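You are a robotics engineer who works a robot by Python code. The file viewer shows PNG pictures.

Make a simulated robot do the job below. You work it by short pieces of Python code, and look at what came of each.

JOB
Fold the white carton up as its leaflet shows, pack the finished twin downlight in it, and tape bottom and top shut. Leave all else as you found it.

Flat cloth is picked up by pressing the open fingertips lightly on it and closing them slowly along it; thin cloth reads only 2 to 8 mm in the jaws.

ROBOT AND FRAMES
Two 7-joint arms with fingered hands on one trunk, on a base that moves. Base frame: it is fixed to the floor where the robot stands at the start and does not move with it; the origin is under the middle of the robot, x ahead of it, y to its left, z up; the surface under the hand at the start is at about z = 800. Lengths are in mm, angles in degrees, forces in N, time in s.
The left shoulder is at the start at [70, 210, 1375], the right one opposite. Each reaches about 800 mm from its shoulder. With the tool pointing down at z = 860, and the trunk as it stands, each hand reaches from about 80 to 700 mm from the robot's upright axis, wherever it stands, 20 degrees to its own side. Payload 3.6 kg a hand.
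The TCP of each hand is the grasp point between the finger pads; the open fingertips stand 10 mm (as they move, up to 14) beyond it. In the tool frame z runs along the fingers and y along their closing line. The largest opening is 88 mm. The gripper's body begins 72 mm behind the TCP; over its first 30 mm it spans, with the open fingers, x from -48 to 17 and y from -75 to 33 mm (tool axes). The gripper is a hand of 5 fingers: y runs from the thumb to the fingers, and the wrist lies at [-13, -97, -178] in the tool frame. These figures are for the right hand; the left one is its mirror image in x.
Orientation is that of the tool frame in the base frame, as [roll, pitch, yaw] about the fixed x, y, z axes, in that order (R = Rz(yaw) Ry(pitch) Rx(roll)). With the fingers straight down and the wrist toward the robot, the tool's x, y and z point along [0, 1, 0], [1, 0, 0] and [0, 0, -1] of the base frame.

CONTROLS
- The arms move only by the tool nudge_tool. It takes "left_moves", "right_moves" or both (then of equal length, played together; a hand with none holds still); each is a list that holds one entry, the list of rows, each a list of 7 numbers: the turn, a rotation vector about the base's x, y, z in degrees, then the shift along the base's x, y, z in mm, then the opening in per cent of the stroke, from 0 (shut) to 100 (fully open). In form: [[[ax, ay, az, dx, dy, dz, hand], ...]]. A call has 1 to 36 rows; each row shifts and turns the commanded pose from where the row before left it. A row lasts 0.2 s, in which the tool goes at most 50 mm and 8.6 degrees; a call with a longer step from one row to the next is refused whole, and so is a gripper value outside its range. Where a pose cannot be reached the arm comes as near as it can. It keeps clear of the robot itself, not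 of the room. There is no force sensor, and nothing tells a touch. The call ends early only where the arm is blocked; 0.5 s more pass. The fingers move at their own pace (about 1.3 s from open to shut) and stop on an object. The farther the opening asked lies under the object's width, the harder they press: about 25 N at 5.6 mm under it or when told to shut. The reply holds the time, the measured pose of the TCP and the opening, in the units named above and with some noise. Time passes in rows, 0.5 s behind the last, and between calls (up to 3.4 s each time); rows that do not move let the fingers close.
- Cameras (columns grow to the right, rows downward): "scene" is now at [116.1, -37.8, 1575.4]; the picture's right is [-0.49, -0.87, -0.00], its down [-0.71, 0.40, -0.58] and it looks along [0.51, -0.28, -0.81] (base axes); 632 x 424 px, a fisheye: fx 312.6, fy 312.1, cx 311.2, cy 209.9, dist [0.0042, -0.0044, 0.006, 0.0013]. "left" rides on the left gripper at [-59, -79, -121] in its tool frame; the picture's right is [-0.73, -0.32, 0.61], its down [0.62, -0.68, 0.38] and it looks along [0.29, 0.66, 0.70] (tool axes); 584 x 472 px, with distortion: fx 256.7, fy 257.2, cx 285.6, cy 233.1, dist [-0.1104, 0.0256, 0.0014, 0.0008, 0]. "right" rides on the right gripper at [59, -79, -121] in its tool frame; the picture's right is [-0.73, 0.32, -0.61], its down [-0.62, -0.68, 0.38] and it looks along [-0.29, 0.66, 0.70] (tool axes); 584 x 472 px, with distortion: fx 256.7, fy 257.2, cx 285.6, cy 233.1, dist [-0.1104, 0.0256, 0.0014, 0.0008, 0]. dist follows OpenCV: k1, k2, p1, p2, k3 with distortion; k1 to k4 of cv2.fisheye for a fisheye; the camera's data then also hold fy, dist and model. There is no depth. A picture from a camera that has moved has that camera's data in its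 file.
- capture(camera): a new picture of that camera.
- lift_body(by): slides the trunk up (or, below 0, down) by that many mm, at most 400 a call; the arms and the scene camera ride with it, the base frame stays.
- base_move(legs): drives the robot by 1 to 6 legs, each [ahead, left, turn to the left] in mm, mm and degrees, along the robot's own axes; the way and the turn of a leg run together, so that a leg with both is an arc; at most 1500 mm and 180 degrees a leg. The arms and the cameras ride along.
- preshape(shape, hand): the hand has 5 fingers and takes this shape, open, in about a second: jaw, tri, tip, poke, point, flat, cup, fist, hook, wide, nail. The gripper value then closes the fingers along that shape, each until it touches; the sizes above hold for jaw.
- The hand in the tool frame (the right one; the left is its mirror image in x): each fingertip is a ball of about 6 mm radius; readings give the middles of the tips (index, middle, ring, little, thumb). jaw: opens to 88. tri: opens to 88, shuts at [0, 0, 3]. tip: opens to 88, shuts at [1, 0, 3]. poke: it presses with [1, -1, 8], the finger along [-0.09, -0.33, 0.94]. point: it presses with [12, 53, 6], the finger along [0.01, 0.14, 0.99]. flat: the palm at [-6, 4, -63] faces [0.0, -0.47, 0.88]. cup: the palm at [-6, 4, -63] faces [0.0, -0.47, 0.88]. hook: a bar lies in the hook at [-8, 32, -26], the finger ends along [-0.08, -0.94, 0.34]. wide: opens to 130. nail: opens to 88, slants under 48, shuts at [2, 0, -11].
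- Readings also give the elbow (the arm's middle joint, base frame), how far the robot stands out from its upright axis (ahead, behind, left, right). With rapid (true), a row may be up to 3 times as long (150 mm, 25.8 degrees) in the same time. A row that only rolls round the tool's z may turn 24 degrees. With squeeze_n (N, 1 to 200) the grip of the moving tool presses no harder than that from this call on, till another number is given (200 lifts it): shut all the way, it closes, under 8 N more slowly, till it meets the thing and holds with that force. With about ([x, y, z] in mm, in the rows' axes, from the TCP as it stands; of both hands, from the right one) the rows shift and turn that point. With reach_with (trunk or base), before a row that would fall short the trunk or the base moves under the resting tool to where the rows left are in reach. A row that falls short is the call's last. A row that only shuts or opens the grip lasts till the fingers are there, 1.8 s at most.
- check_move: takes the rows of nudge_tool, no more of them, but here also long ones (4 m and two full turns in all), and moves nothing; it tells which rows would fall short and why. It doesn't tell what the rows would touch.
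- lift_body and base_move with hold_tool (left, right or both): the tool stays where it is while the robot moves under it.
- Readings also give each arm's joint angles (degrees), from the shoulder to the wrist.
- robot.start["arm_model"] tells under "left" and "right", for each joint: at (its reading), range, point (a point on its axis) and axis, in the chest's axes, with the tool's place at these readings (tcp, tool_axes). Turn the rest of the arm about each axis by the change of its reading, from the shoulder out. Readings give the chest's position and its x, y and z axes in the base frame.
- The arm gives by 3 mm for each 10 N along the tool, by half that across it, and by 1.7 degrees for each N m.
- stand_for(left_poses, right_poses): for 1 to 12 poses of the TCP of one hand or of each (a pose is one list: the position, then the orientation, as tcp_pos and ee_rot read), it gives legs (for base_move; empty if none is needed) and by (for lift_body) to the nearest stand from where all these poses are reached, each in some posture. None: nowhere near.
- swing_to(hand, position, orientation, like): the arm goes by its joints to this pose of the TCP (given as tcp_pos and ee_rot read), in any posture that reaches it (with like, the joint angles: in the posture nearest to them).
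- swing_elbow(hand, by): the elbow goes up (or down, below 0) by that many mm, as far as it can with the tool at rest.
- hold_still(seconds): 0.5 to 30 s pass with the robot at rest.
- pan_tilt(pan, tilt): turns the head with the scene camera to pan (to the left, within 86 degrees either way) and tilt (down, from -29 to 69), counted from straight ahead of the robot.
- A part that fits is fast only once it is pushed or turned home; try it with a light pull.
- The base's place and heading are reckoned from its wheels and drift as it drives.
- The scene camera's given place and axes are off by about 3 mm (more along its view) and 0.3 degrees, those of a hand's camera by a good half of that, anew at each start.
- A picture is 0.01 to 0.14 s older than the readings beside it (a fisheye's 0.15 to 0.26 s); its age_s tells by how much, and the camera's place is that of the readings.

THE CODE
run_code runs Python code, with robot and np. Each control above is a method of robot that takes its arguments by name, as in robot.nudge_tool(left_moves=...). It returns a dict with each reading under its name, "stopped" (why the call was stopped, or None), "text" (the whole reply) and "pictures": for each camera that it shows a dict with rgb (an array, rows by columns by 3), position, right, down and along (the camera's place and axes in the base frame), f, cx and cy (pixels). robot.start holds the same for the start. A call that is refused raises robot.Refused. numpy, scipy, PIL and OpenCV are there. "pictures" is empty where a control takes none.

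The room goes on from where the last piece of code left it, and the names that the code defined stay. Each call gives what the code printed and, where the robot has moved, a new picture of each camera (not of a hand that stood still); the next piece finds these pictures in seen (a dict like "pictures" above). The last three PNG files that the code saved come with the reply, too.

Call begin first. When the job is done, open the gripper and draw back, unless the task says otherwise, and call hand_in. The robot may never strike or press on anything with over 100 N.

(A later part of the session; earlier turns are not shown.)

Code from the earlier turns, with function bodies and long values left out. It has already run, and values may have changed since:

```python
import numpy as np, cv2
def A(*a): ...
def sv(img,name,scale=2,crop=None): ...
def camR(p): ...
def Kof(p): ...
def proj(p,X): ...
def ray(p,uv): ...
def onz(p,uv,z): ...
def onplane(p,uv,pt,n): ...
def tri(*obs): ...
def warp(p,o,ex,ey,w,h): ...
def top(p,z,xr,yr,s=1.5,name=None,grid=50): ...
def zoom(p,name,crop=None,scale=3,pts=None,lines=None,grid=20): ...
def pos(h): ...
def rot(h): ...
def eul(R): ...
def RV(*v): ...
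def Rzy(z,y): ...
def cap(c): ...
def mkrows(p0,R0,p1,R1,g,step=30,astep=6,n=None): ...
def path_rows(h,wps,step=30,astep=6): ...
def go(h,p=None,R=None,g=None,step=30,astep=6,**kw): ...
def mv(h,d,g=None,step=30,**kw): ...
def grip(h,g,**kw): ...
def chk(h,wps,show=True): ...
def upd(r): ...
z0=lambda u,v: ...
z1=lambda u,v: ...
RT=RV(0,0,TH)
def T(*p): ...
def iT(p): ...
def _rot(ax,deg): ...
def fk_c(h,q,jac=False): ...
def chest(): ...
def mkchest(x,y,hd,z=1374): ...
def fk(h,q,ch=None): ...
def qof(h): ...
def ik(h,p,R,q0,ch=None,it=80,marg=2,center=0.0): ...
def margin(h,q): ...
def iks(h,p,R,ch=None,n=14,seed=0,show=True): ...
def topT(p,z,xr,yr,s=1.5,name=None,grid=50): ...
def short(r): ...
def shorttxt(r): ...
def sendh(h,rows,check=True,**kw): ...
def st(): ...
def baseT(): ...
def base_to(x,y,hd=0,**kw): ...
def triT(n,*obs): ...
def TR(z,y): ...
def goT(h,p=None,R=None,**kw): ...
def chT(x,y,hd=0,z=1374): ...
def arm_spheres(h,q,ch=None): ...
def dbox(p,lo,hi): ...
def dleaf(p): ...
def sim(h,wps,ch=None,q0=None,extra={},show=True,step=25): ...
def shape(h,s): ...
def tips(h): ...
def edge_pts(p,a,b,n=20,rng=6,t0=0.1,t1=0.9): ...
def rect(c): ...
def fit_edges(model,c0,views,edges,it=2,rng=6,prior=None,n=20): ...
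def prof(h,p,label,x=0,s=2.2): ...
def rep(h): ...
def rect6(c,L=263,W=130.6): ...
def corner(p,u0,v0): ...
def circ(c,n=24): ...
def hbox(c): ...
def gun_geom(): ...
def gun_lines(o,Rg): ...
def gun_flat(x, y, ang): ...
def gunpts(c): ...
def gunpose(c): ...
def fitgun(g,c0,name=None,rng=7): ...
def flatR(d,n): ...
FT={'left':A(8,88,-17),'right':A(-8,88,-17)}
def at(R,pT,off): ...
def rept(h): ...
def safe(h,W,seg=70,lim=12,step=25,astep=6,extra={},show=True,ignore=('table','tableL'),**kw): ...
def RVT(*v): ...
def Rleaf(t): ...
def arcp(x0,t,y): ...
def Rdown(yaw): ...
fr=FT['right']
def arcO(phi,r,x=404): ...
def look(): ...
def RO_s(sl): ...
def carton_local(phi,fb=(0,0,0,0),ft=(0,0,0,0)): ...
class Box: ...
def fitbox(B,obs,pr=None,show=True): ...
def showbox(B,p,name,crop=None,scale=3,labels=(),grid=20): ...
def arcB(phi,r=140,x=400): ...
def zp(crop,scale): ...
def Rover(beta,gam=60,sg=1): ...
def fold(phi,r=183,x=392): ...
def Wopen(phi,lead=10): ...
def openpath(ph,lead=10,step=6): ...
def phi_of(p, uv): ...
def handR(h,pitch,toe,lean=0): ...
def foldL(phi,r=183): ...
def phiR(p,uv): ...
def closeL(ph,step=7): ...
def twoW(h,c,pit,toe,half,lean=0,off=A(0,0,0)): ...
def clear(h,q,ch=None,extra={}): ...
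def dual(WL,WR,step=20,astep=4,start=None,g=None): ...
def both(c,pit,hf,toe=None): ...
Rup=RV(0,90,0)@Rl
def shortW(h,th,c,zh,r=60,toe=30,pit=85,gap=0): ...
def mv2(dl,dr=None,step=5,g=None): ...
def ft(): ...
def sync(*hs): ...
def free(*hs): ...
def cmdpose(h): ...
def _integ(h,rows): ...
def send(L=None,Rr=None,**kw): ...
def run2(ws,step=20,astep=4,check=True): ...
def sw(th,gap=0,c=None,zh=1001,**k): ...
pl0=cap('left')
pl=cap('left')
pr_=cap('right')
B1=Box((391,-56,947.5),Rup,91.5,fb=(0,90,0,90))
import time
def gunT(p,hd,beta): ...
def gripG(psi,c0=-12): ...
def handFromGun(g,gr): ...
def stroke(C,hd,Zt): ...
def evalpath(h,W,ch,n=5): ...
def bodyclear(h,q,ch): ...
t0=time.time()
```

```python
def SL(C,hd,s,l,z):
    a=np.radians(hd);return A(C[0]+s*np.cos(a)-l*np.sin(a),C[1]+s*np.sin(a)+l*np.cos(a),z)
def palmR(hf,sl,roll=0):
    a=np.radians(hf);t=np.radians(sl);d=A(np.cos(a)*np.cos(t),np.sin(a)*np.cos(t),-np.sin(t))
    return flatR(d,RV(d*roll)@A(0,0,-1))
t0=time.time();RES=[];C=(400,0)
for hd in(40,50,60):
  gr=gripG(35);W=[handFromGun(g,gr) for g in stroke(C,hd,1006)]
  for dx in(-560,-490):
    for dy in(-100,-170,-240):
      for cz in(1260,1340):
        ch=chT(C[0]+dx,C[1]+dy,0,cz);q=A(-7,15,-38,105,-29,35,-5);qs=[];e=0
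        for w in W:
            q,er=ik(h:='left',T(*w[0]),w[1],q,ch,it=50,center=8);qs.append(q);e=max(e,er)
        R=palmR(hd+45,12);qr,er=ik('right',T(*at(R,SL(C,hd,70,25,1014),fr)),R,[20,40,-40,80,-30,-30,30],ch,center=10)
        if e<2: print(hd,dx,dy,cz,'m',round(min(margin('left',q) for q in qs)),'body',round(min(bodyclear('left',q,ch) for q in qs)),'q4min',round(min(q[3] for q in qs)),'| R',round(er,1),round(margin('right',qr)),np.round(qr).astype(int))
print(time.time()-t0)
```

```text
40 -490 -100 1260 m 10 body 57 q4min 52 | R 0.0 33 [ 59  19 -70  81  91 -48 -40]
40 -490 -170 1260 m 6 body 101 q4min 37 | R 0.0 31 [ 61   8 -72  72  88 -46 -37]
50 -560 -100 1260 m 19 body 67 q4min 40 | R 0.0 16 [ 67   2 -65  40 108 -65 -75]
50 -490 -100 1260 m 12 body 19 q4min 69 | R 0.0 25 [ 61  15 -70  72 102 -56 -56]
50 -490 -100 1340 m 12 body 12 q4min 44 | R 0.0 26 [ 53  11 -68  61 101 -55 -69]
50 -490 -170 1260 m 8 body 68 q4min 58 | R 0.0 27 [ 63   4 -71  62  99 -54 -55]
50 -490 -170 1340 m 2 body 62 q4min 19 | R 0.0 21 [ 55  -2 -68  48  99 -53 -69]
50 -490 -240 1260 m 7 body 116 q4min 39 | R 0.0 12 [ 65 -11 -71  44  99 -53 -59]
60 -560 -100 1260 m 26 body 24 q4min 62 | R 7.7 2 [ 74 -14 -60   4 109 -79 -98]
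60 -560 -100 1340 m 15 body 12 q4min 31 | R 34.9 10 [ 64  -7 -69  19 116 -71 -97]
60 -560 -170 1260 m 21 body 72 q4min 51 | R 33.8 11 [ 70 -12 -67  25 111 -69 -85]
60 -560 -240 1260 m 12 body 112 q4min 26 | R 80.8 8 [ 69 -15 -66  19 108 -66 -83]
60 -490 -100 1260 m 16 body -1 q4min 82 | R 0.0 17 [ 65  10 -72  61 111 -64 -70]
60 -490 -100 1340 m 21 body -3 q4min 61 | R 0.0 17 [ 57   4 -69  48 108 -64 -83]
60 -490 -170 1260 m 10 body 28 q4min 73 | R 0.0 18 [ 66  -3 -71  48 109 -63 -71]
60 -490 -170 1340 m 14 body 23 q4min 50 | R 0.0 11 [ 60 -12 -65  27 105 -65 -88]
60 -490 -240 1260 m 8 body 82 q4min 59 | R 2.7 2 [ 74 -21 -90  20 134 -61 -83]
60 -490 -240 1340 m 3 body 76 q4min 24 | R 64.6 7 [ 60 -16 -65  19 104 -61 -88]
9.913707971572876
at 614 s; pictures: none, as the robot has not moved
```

```python
def yawW(h,c,yaw,half,pit=90,toe=20,hy=None):
    s=1 if h=='left' else -1;Y=RV(0,0,yaw);R=RV(0,0,yaw if hy is None else hy)@handR(h,pit,toe)
    return (at(R,A(*c)+Y@A(0,s*half,0),FT[h]),R)
def longW(h,th,c,hd,zh,r=62,toe=30,pit=80,gap=0,hy=None,s0=0,hw=90.5):
    s=1 if h=='left' else -1;a=np.radians(th);t=8+gap
    P=SL(c,hd,s0,s*(hw-r*np.sin(a)+t*np.cos(a)),zh+r*np.cos(a)+t*np.sin(a))
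    R=RV(0,0,hd if hy is None else hy)@handR(h,pit,toe);return (at(R,P,FT[h]+3*A(0,.883,.47)),R)
for h in('left','right'):
    print(h)
    sim(h,[yawW(h,(391,-57,1000),0,175,80),yawW(h,(391,-57,955),0,146,80),yawW(h,(395,-30,965),-20,141,80),yawW(h,(400,0,965),-40,141,80),yawW(h,(400,0,1050),-40,180,80)])
for hy,pit in((50,80),(30,80),(30,60),(50,60)):
  for h in('left','right'):
    r=sim(h,[longW(h,0,(400,0),50,1004,gap=30,hy=hy,pit=pit),longW(h,45,(400,0),50,1004,hy=hy,pit=pit),longW(h,90,(400,0),50,1004,hy=hy,pit=pit)],show=False)
    print(hy,pit,h,[(np.round(x[0]).astype(int).tolist(),round(x[1],1),round(x[3])) for x in r[::2]])
```

```text
left
[ 384   89 1085] q [ 48  61 -71 103 107 -46 106] err 0.0 m 22 elb [ 119  413 1278] clr (213, 'downlight', 'hand')
[ 384   60 1040] q [ 46  55 -73  98 103 -42 106] err 0.0 m 37 elb [ 133  393 1252] clr (199, 'downlight', 'hand')
[ 427   77 1050] q [ 54  42 -70  71 114 -69  77] err 0.0 m 12 elb [ 189  344 1247] clr (196, 'downlight', 'hand')
[ 467   90 1050] q [  79   21 -127   35  162  -79   40] err 13.6 m 2 elb [ 271  248 1312] clr (201, 'downlight', 'hand')
[ 492  120 1135] q [  92   28 -129   46  162  -79   45] err 27.4 m 2 elb [ 267  283 1374] clr (225, 'wall', 'cam')
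right
[ 384 -203 1085] q [ 39  60 -58 102 103 -51 106] err 0.0 m 18 elb [ 108 -518 1260] clr (196, 'post', 'fore')
[ 384 -174 1040] q [ 37  54 -61  98  98 -47 106] err 0.0 m 31 elb [ 119 -497 1233] clr (201, 'table', 'hand')
[ 350 -133 1050] q [ 30  57 -64 119  53 -36 163] err 0.0 m 9 elb [  93 -505 1226] clr (203, 'table', 'hand')
[ 323  -81 1050] q [ -6  24 -34 129  14 -63 170] err 0.0 m 2 elb [ -18 -375 1099] clr (211, 'table', 'hand')
[ 298 -111 1135] q [ -4  27 -26 142  25 -76 170] err 18.7 m 2 elb [  -5 -393 1106] clr (232, 'table', 'hand')
50 80 left [([-17, 37, -12, 142, 32, -52, 170], np.float64(29.6), 2), ([-4, 18, -24, 128, 17, -60, 168], np.float64(0.0), 3)]
50 80 right [([88, 16, -120, 46, 162, -79, 51], np.float64(47.2), 2), ([81, 8, -119, 45, 162, -79, 50], np.float64(11.3), 2)]
30 80 left [([-7, 66, -21, 142, 52, -37, 170], np.float64(0.0), 2), ([12, 42, -37, 123, 47, -46, 162], np.float64(0.0), 8)]
30 80 right [([83, 17, -112, 40, 162, -79, 60], np.float64(0.6), 2), ([81, 21, -115, 67, 160, -56, 64], np.float64(0.0), 4)]
30 60 left [([-15, 61, -26, 142, 19, -29, 170], np.float64(21.2), 2), ([3, 39, -40, 128, 17, -42, 162], np.float64(0.0), 9)]
30 60 right [([55, 27, -54, 63, 114, -77, 63], np.float64(0.0), 4), ([44, 29, -58, 81, 107, -62, 70], np.float64(0.0), 17)]
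50 60 left [([-31, 13, -16, 142, 4, -43, 144], np.float64(34.5), 2), ([-21, -13, -15, 128, 1, -52, 123], np.float64(0.0), 10)]
50 60 right [([83, 21, -112, 46, 162, -79, 32], np.float64(22.8), 2), ([77, 19, -113, 58, 161, -69, 32], np.float64(0.0), 3)]
at 614 s; pictures: none, as the robot has not moved
```

```python
def yw(h,c,yaw,half,hy): return yawW(h,c,yaw,half,pit=70 if h=='left' else 75,toe=26,hy=hy)
YP=[((391,-57,1010),0,180,0),((391,-57,980),0,146,0),((391,-57,980),0,141.5,0),((391,-57,995),0,141.5,0),((395,-35,995),-20,141.5,-11),((400,-15,995),-40,142,-22),((400,-15,980),-40,142,-22),((400,-15,1040),-40,185,-22)]
for h in('left','right'):
    print(h);sim(h,[yw(h,*a) for a in YP])
def longW(h,th,c,hd,zh,r=62,gap=0,s0=0,hw=90.5,hf=None,sl=40):
    s=1 if h=='left' else -1;a=np.radians(th);t=8+gap
    P=SL(c,hd,s0,s*(hw-r*np.sin(a)+t*np.cos(a)),zh+r*np.cos(a)+t*np.sin(a))
    R=palmR(hf,sl);return (at(R,P,FT[h]),R)
for h,hfs in(('left',(-30,-10)),('right',(90,105))):
  for hf in hfs:
    for sl in(25,40):
        W=[longW(h,t,(400,-15),50,1004,gap=g,hf=hf,sl=sl) for t,g in((0,30),(45,0),(90,0))]
        b=evalpath(h,W,chest(),n=6);print(h,hf,sl,b and (round(b[0]),[np.round(q).astype(int).tolist() for q in b[1][::2]]))
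```

```text
left
[ 369  103 1095] q [ 41  67 -67 106 117 -38  87] err 0.0 m 24 elb [  89  428 1281] clr (209, 'downlight', 'hand')
[ 369   69 1065] q [ 40  61 -70 104 111 -33  91] err 0.0 m 39 elb [ 105  412 1259] clr (206, 'downlight', 'hand')
[ 369   64 1065] q [ 41  60 -70 104 110 -33  92] err 0.0 m 40 elb [ 107  410 1258] clr (209, 'downlight', 'hand')
[ 369   64 1080] q [ 42  62 -70 106 109 -34  94] err 0.0 m 38 elb [ 106  414 1265] clr (220, 'downlight', 'hand')
[ 418   83 1080] q [ 47  52 -66  85 120 -55  75] err 0.0 m 26 elb [ 148  381 1250] clr (210, 'downlight', 'hand')
[ 463   84 1080] q [ 56  37 -66  57 122 -74  61] err 0.0 m 7 elb [ 208  321 1248] clr (216, 'downlight', 'hand')
[ 463   84 1065] q [ 55  35 -66  54 122 -74  58] err 0.0 m 7 elb [ 209  314 1242] clr (214, 'downlight', 'hand')
[ 491  116 1125] q [ 67  37 -78  48 133 -79  57] err 0.0 m 2 elb [ 230  320 1290] clr (226, 'downlight', 'hand')
right
[ 376 -217 1096] q [ 33  64 -54 103 113 -47  93] err 0.0 m 19 elb [  88 -528 1263] clr (195, 'post', 'fore')
[ 376 -183 1066] q [ 33  58 -57 101 107 -44  95] err 0.0 m 36 elb [ 100 -510 1240] clr (216, 'post', 'fore')
[ 376 -178 1066] q [ 33  58 -58 101 107 -43  96] err 0.0 m 38 elb [ 102 -509 1239] clr (220, 'table', 'hand')
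[ 376 -178 1081] q [ 34  59 -57 103 106 -44  98] err 0.0 m 37 elb [ 102 -513 1246] clr (223, 'post', 'fore')
[ 336 -145 1081] q [ 31  63 -64 120  76 -28 134] err 0.0 m 24 elb [  83 -525 1254] clr (227, 'post', 'upper')
[ 302 -100 1081] q [ 12  53 -51 132  33 -40 170] err 0.0 m 2 elb [  47 -495 1191] clr (235, 'table', 'hand')
[ 302 -100 1066] q [ 11  52 -52 129  33 -37 169] err 0.0 m 3 elb [  44 -492 1187] clr (220, 'table', 'hand')
[ 275 -133 1126] q [  4  63 -40 142  39 -40 170] err 1.6 m 2 elb [  20 -528 1232] clr (240, 'table', 'hand')
left -30 25 None
left -30 40 None
left -10 25 None
left -10 40 None
right 90 25 (22, [[72, 33, -90, 62, -58, 59, 103], [65, 35, -93, 80, -71, 44, 118]])
right 90 40 (21, [[82, 30, -100, 67, -68, 60, 119], [75, 31, -100, 85, -85, 51, 139]])
right 105 25 (5, [[76, 17, -99, 32, -44, 76, 78], [69, 26, -96, 63, -57, 57, 94]])
right 105 40 (12, [[83, 21, -103, 49, -58, 69, 95], [76, 25, -102, 72, -73, 57, 114]])
at 614 s; pictures: none, as the robot has not moved
```

```python
def yw2(c,yaw,half,hy): return (yw('left',c,yaw,half,hy),yw('right',c,yaw,half,hy*0.8))
run2([yw2((391,-57,1040),0,200,0),yw2((391,-57,980),0,165,0)],25,5)
sync()
run2([yw2((391,-57,980),0,152,0)],8);run2([yw2((391,-57,980),0,141.5,0)],3);ft()
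run2([yw2((391,-57,996),0,141.5,0)],4);ft()
```

```text
L [ 369.4   66.9 1064.5] [393.3  90.1 976.9] [8.0, 91.4, -19.2] R [ 374.9 -182.7 1066.2] [ 389.4 -205.7  977. ] [-9.5, 90.8, -19.0]
L [ 370.5   67.3 1080.6] [393.   88.  993.7] [9.2, 90.1, -16.6] R [ 375.4 -183.3 1081.1] [ 389.8 -206.6  992. ] [-9.5, 90.8, -19.0]
at 621 s; pictures: scene, right, left
```

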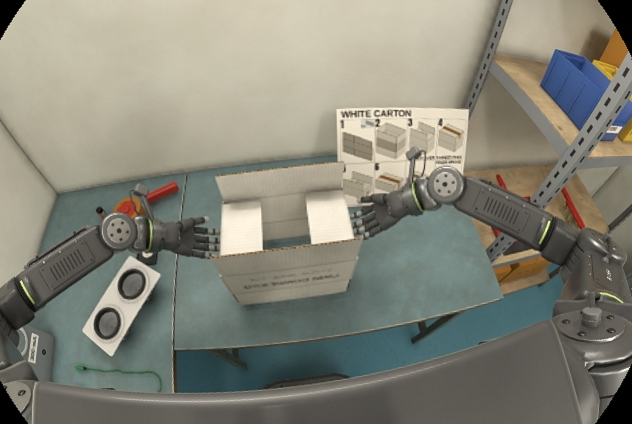

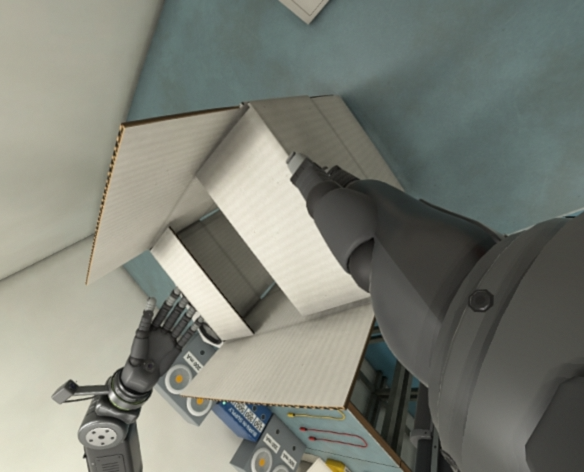

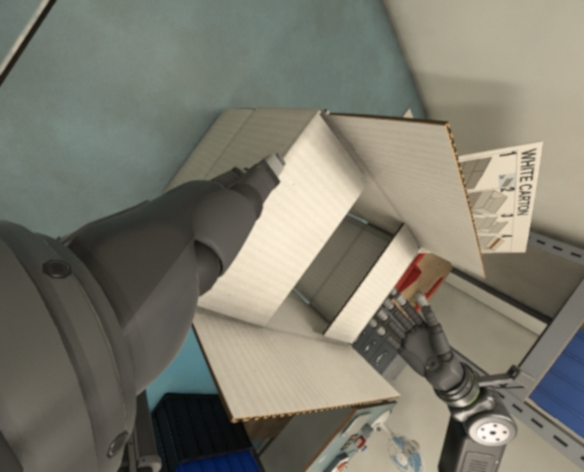

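```python
run2([yw2((391+9*f,-57+42*f,996),-40*f,141.5+f,-20*f) for f in(.25,.5,.75,1)],8,2);ft()
run2([yw2((400,-15,981),-40,142.5,-20)],3);ft()
run2([yw2((400,-15,981),-40,158,-20),yw2((400,-15,990),-40,172,-17)],4);ft()
p=cap('scene');pl=cap('left');pr_=cap('right')
B2=Box((400,-15,947.5),RV(0,0,-40)@Rup,91.5,fb=(0,90,0,90))
showbox(B2,pl,'a.png',None,2,labels=['b0e0','b0e1','b2e0','b2e1']);showbox(B2,pr_,'b.png',None,2,labels=['b0e0','b0e1','b2e0','b2e1']);showbox(B2,p,'c.png',(160,120,440,340),4,labels=['b0e0','b0e1','b2e0','b2e1'])
```

```text
L [ 466.7   86.3 1079.5] [494.5  96.4 995.7] [7.7, 87.4, -14.1] R [ 296.7 -105.3 1080.7] [ 304.5 -130.4  992.5] [-8.2, 90.1, -17.1]
L [ 467.3   87.1 1064.9] [496.2  99.7 978.8] [8.5, 89.8, -16.6] R [ 297.8 -106.7 1065.8] [ 304.  -127.3  979.5] [-10.4, 87.3, -13.4]
L [ 484.5  104.  1074.6] [511.1 116.7 987.3] [9.1, 90.2, -16.8] R [ 278.9 -126.8 1076.1] [ 288.2 -145.8  989.7] [-9.0, 87.5, -12.9]
at 629 s; pictures: scene, right, left, a.png, b.png, c.png
```

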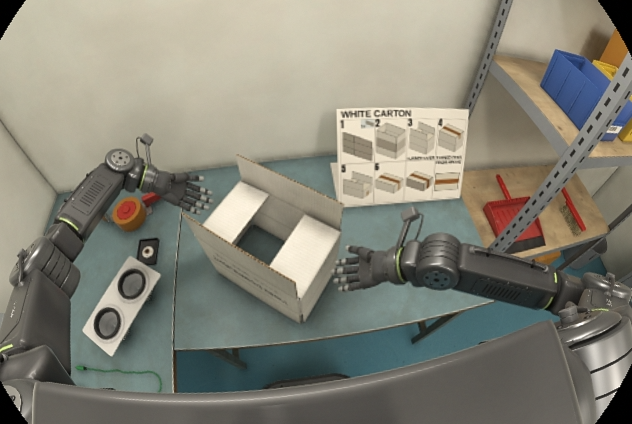

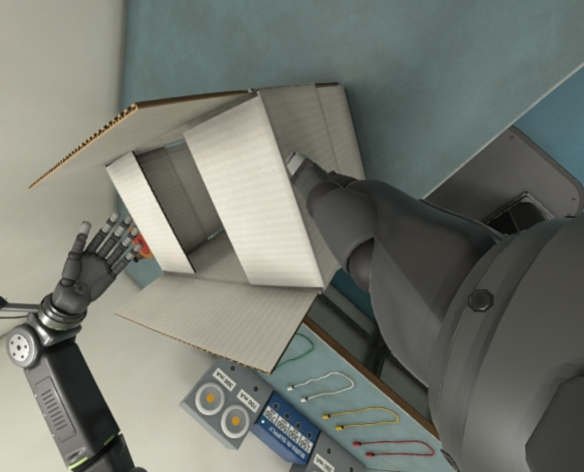

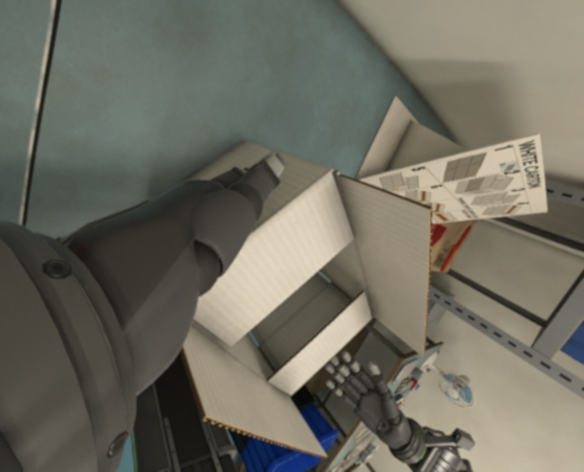

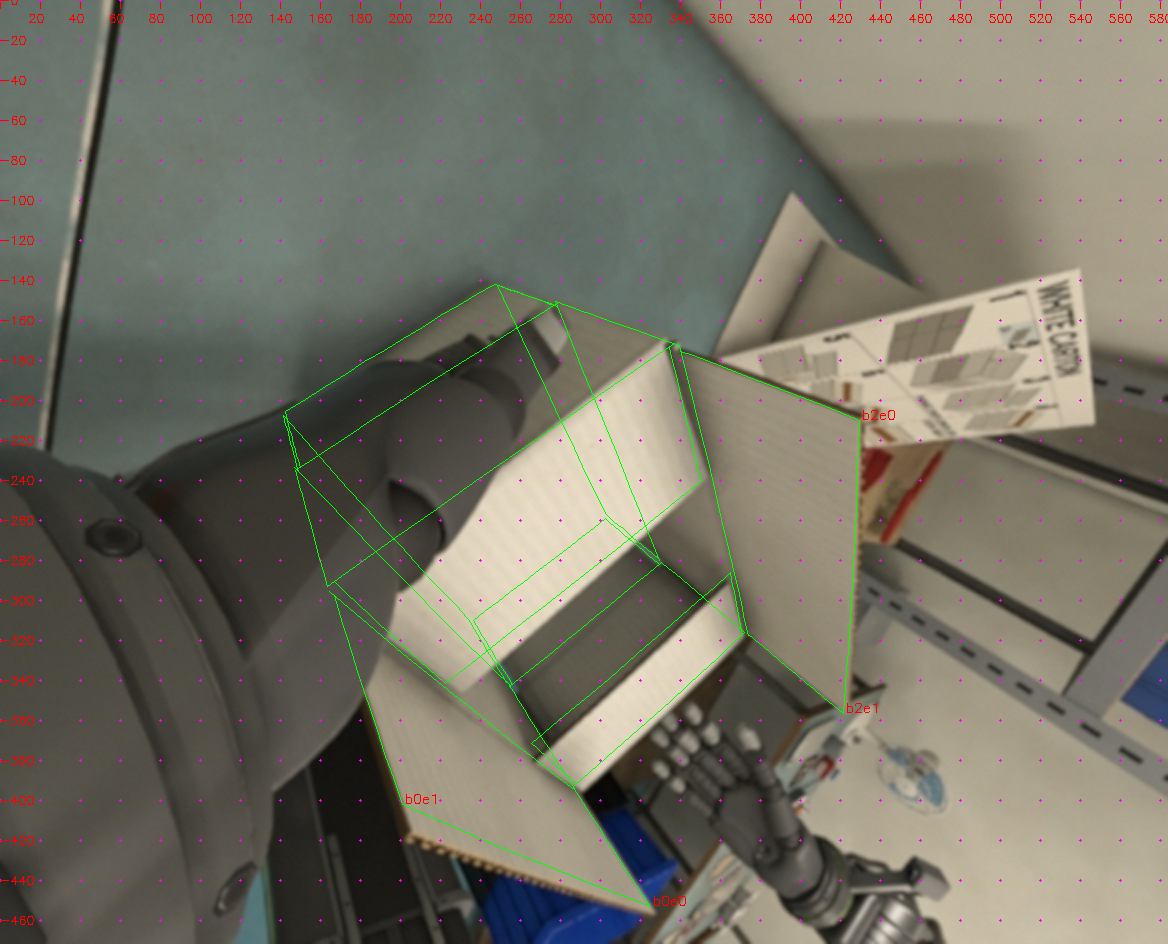

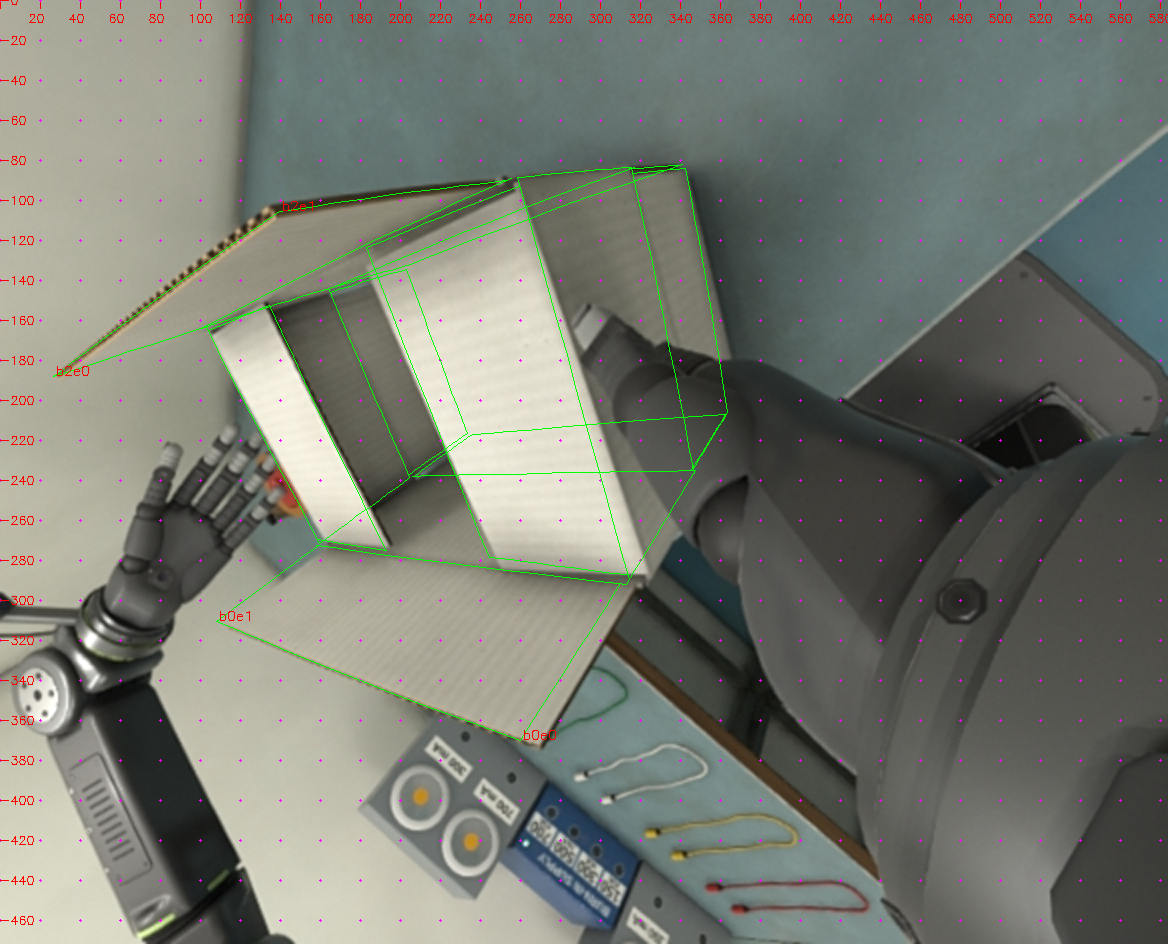

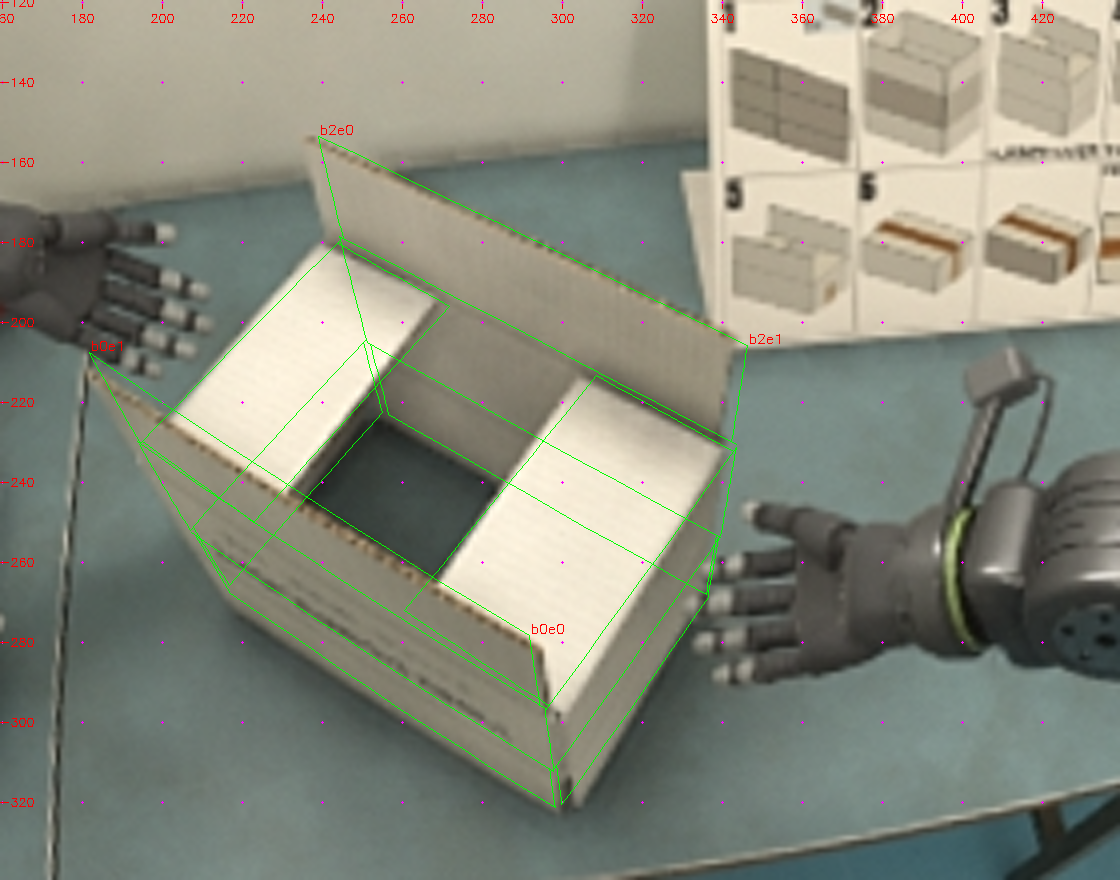

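```python
PR2=[.02]*3+[.3,.3,.02]+[.02]+[.05,1,.05,1]+[1]*4
B2=fitbox(B2,[(pl,{'b2e0':(431,208),'b2e1':(424,355),'b0e0':(327,457),'b0e1':(205,419),'t1e1':(247,142),'b1h1':(334,171),'b3h1':(291,395),'b3h0':(372,318)}),(pr_,{'b2e1':(136,103),'b2e0':(29,188),'b0e1':(115,315),'b0e0':(270,373),'t3e0':(344,85),'b3h0':(259,92),'b3h1':(325,288)})],PR2)
B2h=fitbox(B2,[(p,{'b2e0':(236,153.5),'b2e1':(343.5,206),'b0e0':(295,282),'b0e1':(181,213),'t0e0':(300,322),'t0e1':(217,272),'b3h1':(301,297),'b3h0':(341,231),'b1h1':(242,179)})],PR2)
hd_of=lambda B:np.degrees(np.arctan2(B.R[1,0],B.R[0,0]))
print(hd_of(B2),hd_of(B2h))
def dirR(hf,sl,roll):
    return palmR(hf,sl,roll)
def longW(h,th,c,hd,zh,R,r=62,gap=0,s0=0,hw=90.5):
    s=1 if h=='left' else -1;a=np.radians(th);t=8+gap
    return (at(R,SL(c,hd,s0,s*(hw-r*np.sin(a)+t*np.cos(a)),zh+r*np.cos(a)+t*np.sin(a)),FT[h]),R)
for bx,by in((-84,-55),(-130,-110)):
 ch=chT(bx,by,0,1385)
 for h,hfs in(('left',(-70,-45,-20)),('right',(85,105))):
  out=[]
  for hf in hfs:
    for sl in(35,55):
      for roll in(0,60,120,180):
        R=palmR(hf,sl,roll*(1 if h=='left' else -1));q=qof(h);m=99;e=0
        for t,g in((0,30),(0,30),(45,0),(90,0)):
            w=longW(h,t,B2.o,50,1004,R,gap=g);q,er=ik(h,T(*w[0]),R,q,ch,it=40,center=10)
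            if t>0 or m==98: m=min(m,margin(h,q));e=max(e,er)
            else: m=98
        if e<1: out.append((round(m),hf,sl,roll,np.round(q).astype(int).tolist()))
  print(bx,by,h,sorted(out)[::-1][:4])
```

```text
o [395.2 -17.6 948.3] X [0.64 0.77 0.  ] Z [-0.  0. -1.] phi 88.0 fb [-2. 90. -1. 90.] ft [ 0.  0.  0. -1.] | rms 1.98
o [400.7 -14.3 944.7] X [0.62 0.78 0.01] Z [-0.01  0.03 -1.  ] phi 88.1 fb [-7. 90.  3. 90.] ft [-0.  0.  0. -1.] | rms 0.67
50.44589827020791 51.44629349316254
-84 -55 left [(23, -70, 35, 180, [1, 33, -20, 102, 107, -48, 101]), (13, -70, 55, 180, [35, 53, -63, 111, 87, -29, 143]), (13, -70, 55, 0, [79, 41, -104, 108, 75, -63, 0]), (13, -70, 35, 0, [50, 53, -78, 111, 69, -51, -15])]
-84 -55 right [(21, 85, 55, 180, [44, 34, -62, 90, 102, -46, 121]), (18, 85, 35, 0, [62, 35, -85, 88, 86, -53, -38]), (17, 105, 35, 120, [42, 31, -59, 76, 121, -46, 147]), (14, 85, 35, 120, [53, 43, -87, 95, 138, -5, 149])]
-130 -110 left [(26, -70, 55, 180, [33, 52, -53, 100, 104, -38, 123]), (26, -70, 35, 0, [52, 54, -74, 99, 82, -52, -33]), (24, -70, 35, 180, [9, 34, -17, 90, 113, -57, 96]), (22, -70, 35, 120, [35, 60, -69, 104, 139, -2, 147])]
-130 -110 right [(19, 85, 55, 180, [49, 20, -61, 73, 100, -49, 118]), (15, 85, 35, 0, [64, 21, -84, 71, 89, -55, -42]), (10, 105, 35, 120, [46, 15, -53, 57, 113, -52, 146]), (10, 85, 35, 180, [34, 14, -39, 64, 111, -59, 91])]
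at 629 s; pictures: none, as the robot has not moved
```

```python
TIPS={'right':np.array([[10.3,80,-19],[-9,88.5,-16],[-28,80,-19],[-46.1,63.6,-29.7],[33.8,46.7,-39.5]])}
TIPS['left']=TIPS['right']*A(-1,1,1)
def longW(h,th,c,hd,zh,R,r=62,gap=0,s0=0,hw=90.5):
    s=1 if h=='left' else -1;a=np.radians(th);Lv=SL((0,0),hd,0,s,0)
    n=Lv*np.cos(a)+A(0,0,np.sin(a));u=-Lv*np.sin(a)+A(0,0,np.cos(a))
    H=SL(c,hd,s0,s*hw,zh);tp=(TIPS[h]-TIPS[h][1])@(RT.T@R).T
    k=[i for i in range(5) if r+tp[i]@u<93];sh=-min(tp[i]@n for i in k)
    return (at(R,H+u*r+n*(8+gap+sh),TIPS[h][1]),R)
RLl=palmR(-68,45,180);RRl=palmR(88,52,180);C2=B2.o[:2].copy();HD=50.5
def lw(th,gap=0,up=0):
    o=[]
    for h,R in(('left',RLl),('right',RRl)):
        w=longW(h,th,C2,HD,1004.5,R,gap=gap);o.append((w[0]+A(0,0,up),w[1]))
    return tuple(o)
free()
mv2((-25,10,130),(0,-15,130),step=25)
for h,i in(('left',0),('right',1)): sim(h,[lw(0,30,70)[i],lw(0,25)[i],lw(30)[i],lw(60)[i],lw(90)[i]])
run2([lw(0,30,70)],25,5);run2([lw(0,25)],20);ft()
```

```text
[ 297   80 1226] q [ 39  87 -66 137 141 -15 102] err 0.0 m 7 elb [  21  463 1358] clr (299, 'wall', 'cam')
[ 301   77 1156] q [ 28  79 -66 129 149 -14  83] err 0.0 m 9 elb [  35  454 1316] clr (289, 'downlight', 'fore')
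[ 348   38 1152] q [ 47  68 -81 122 133 -11 103] err 0.0 m 17 elb [  91  432 1293] clr (288, 'downlight', 'fore')
[ 368   22 1132] q [ 47  62 -81 116 132 -11 103] err 0.0 m 25 elb [ 112  416 1274] clr (271, 'downlight', 'fore')
[ 378   14 1102] q [ 42  58 -78 110 134 -13  98] err 0.0 m 30 elb [ 115  402 1248] clr (241, 'table', 'hand')
[ 518 -111 1226] q [ 55  30 -44  71 109 -73 114] err 0.0 m 5 elb [ 226 -400 1247] clr (214, 'post', 'upper')
[ 514 -108 1156] q [ 50  28 -45  65 109 -71 105] err 0.0 m 9 elb [ 216 -388 1221] clr (194, 'leaf', 'cam')
[ 460  -63 1156] q [ 43  31 -47  84 104 -62 116] err 0.0 m 13 elb [ 190 -404 1201] clr (207, 'leaf', 'cam')
[ 436  -43 1132] q [ 40  31 -49  88 101 -57 117] err 0.0 m 22 elb [ 177 -403 1187] clr (241, 'leaf', 'cam')
[ 426  -36 1102] q [ 37  30 -50  87 100 -55 114] err 0.0 m 25 elb [ 169 -397 1175] clr (241, 'leaf', 'cam')
L [ 298.6   76.6 1156.5] [ 293.8   63.4 1065.4] [9.1, 90.2, -16.8] R [ 512.9 -108.4 1156.4] [ 503.8 -105.  1068. ] [-9.0, 87.5, -12.9]
at 635 s; pictures: scene, right, left
```

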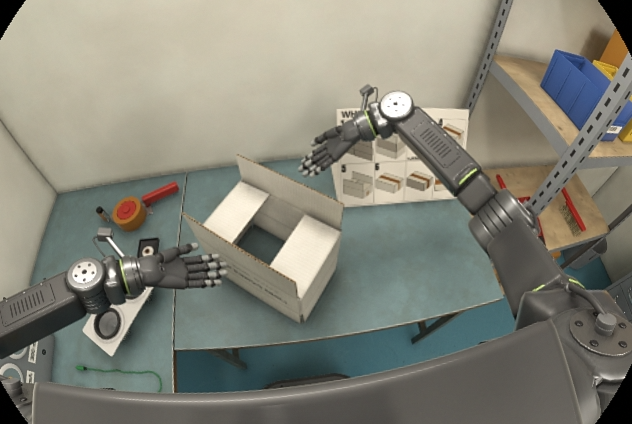

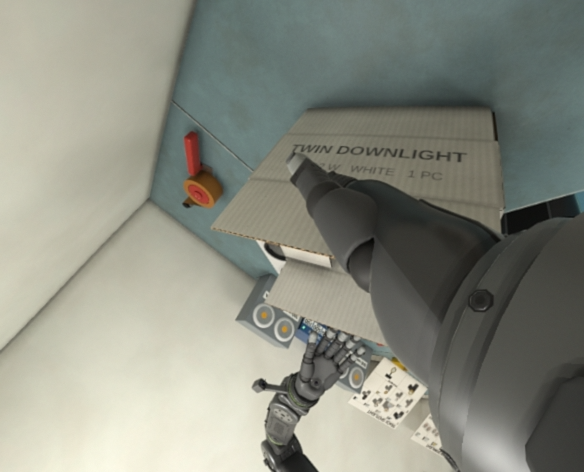

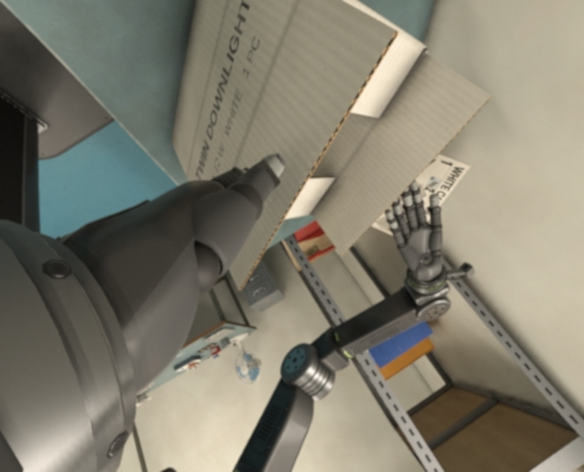

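```python
def longW(h,th,c,hd,zh,R,r=62,gap=0,s0=0,hw=90.5):
    s=1 if h=='left' else -1;a=np.radians(th);Lv=SL((0,0),hd,0,s,0);Sv=SL((0,0),hd,1,0,0)
    n=Lv*np.cos(a)+A(0,0,np.sin(a));u=-Lv*np.sin(a)+A(0,0,np.cos(a))
    H=SL(c,hd,s0,s*hw,zh);tp=(TIPS[h]-TIPS[h][1])@(RT.T@R).T
    d=np.array([tp[i]@n+max(0,r+tp[i]@u-90) for i in range(5)]);w=np.exp(-(d-d.min())/4);w/=w.sum()
    return (at(R,H+u*r+n*(8+gap-d.min())-Sv*(w@tp@Sv),TIPS[h][1]),R)
sync()
run2([lw(0,8)],10);run2([lw(t) for t in(0,8,16,24,32,40,48)],4);ft()
```

```text
L [ 356.    25.1 1140.7] [ 349.7   14.2 1051.7] [9.0, 87.8, -16.8] R [ 451.5  -41.5 1145.2] [ 443.6  -39.6 1056.7] [-9.0, 87.5, -12.9]
at 642 s; pictures: scene, right, left
```

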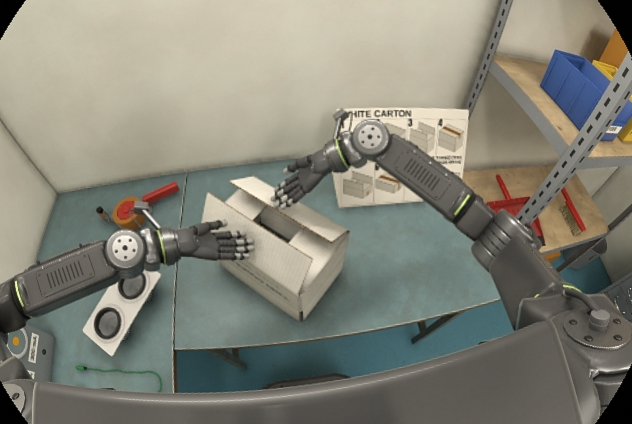

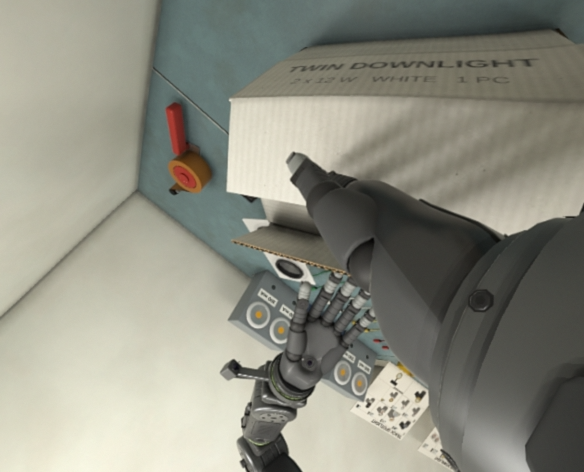

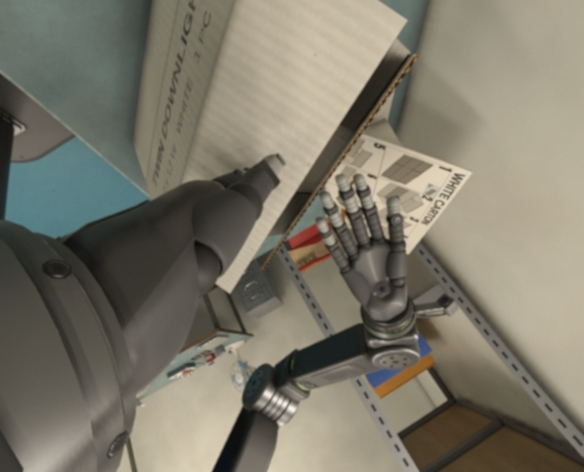

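```python
run2([lw(t) for t in(56,64,72,80,86,91)],4);ft()
p0=cap('scene');pl0=cap('left');pr0=cap('right')
B3=Box(B2.o,B2.R,B2.phi,fb=(90,90,90,90))
showbox(B3,pl0,'a.png',None,2);showbox(B3,p0,'b.png',(160,120,440,340),4)
```

```text
L [ 377.5   12.7 1104. ] [ 371.6   -3.4 1017.1] [10.5, 87.0, -13.1] R [ 425.2  -34.  1103. ] [ 415.9  -34.6 1012. ] [-10.4, 89.4, -16.6]
at 646 s; pictures: scene, right, left, a.png, b.png
```

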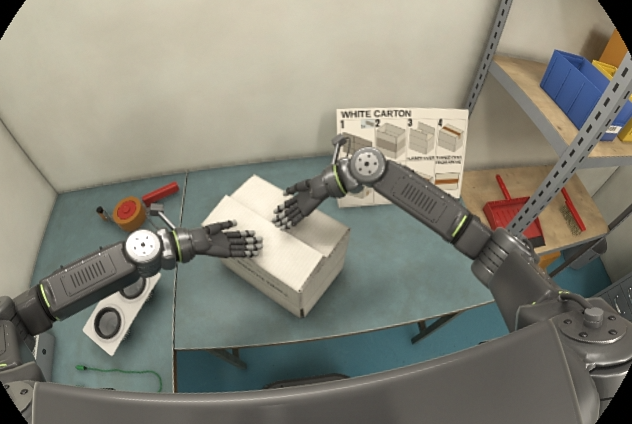

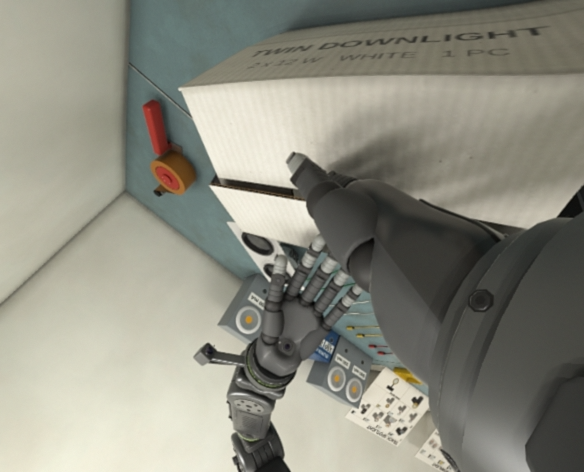

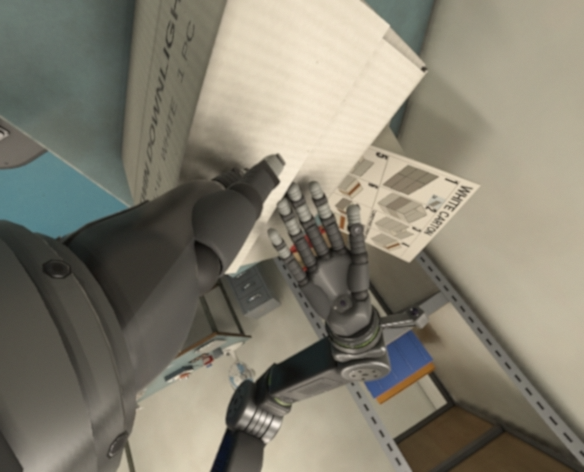

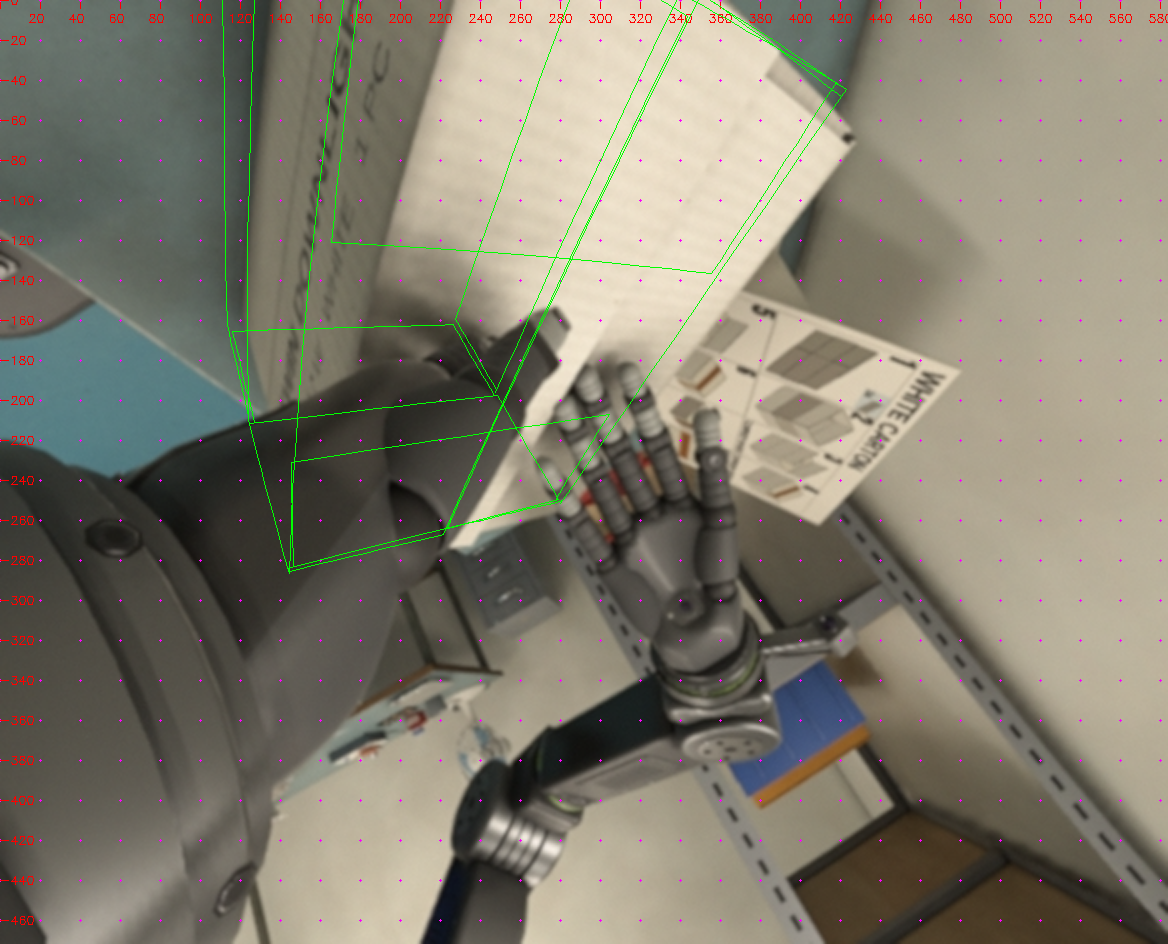

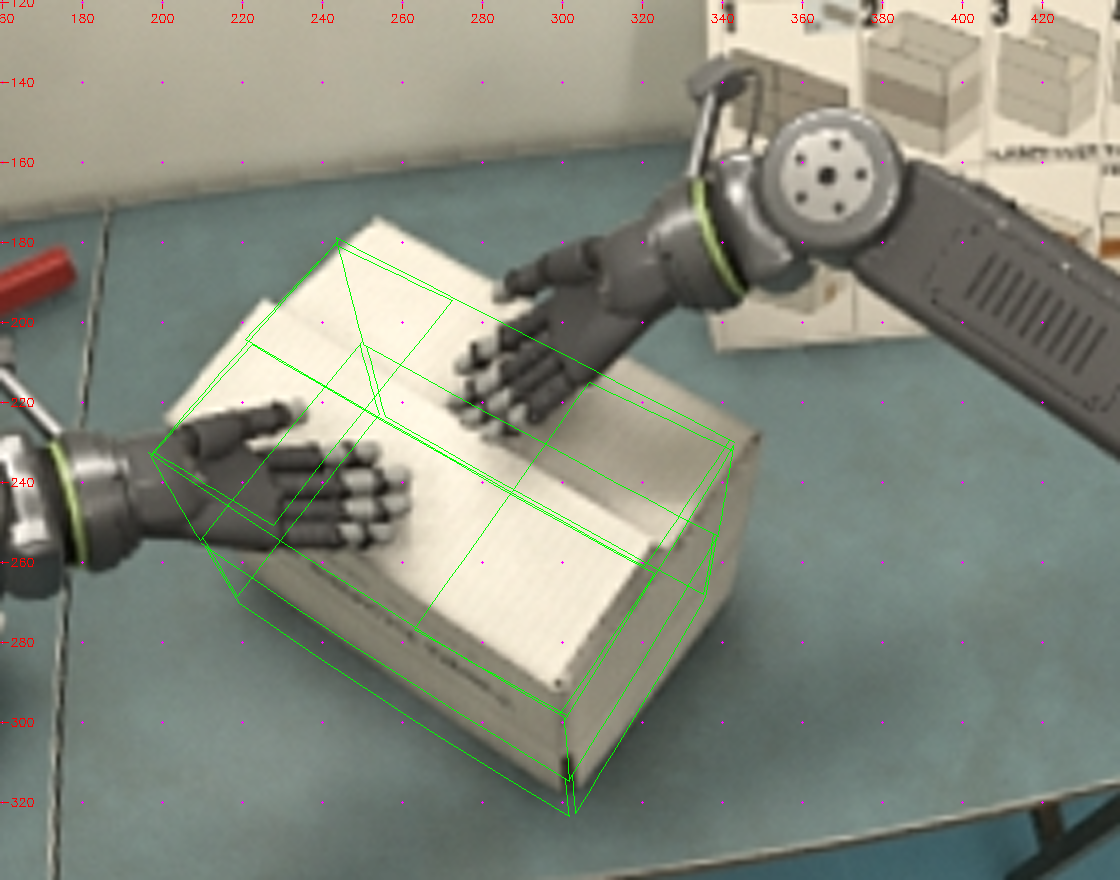

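```python
mv2((0,0,-7),(0,0,-3),step=2);ft()
upd(robot.hold_still(seconds=3))
p0=cap('scene');zoom(p0,'a.png',(160,120,440,340),4);pr0=cap('right');zoom(pr0,'b.png',None,1.5);ft()
Lv=SL((0,0),HD,0,1,0)
mv2(A(0,0,30)+Lv*3,A(0,0,30)-Lv*3,step=5);mv2(A(0,0,45)+Lv*20,A(0,0,45)-Lv*20,step=8);ft()
p=cap('scene');pl=cap('left');pr_=cap('right');zoom(p,'c.png',(160,120,440,340),4)
```

```text
L [ 376.1   12.5 1098.6] [ 372.3   -3.8 1013.7] [8.6, 85.4, -11.1] R [ 425.4  -36.7 1100.4] [ 416.6  -36.2 1009.7] [-10.4, 89.3, -14.6]
L [ 376.7   13.2 1100.4] [ 371.7   -2.2 1014.5] [9.3, 85.9, -13.1] R [ 425.5  -37.  1100.3] [ 419.   -37.3 1011.5] [-8.8, 87.4, -14.7]
L [ 360.2   28.8 1168.9] [ 356.2   16.2 1078. ] [8.4, 89.9, -16.7] R [ 443.   -48.8 1173.6] [ 434.   -50.5 1083.5] [-9.1, 88.4, -17.4]
at 655 s; pictures: scene, right, left, a.png, b.png, c.png
```

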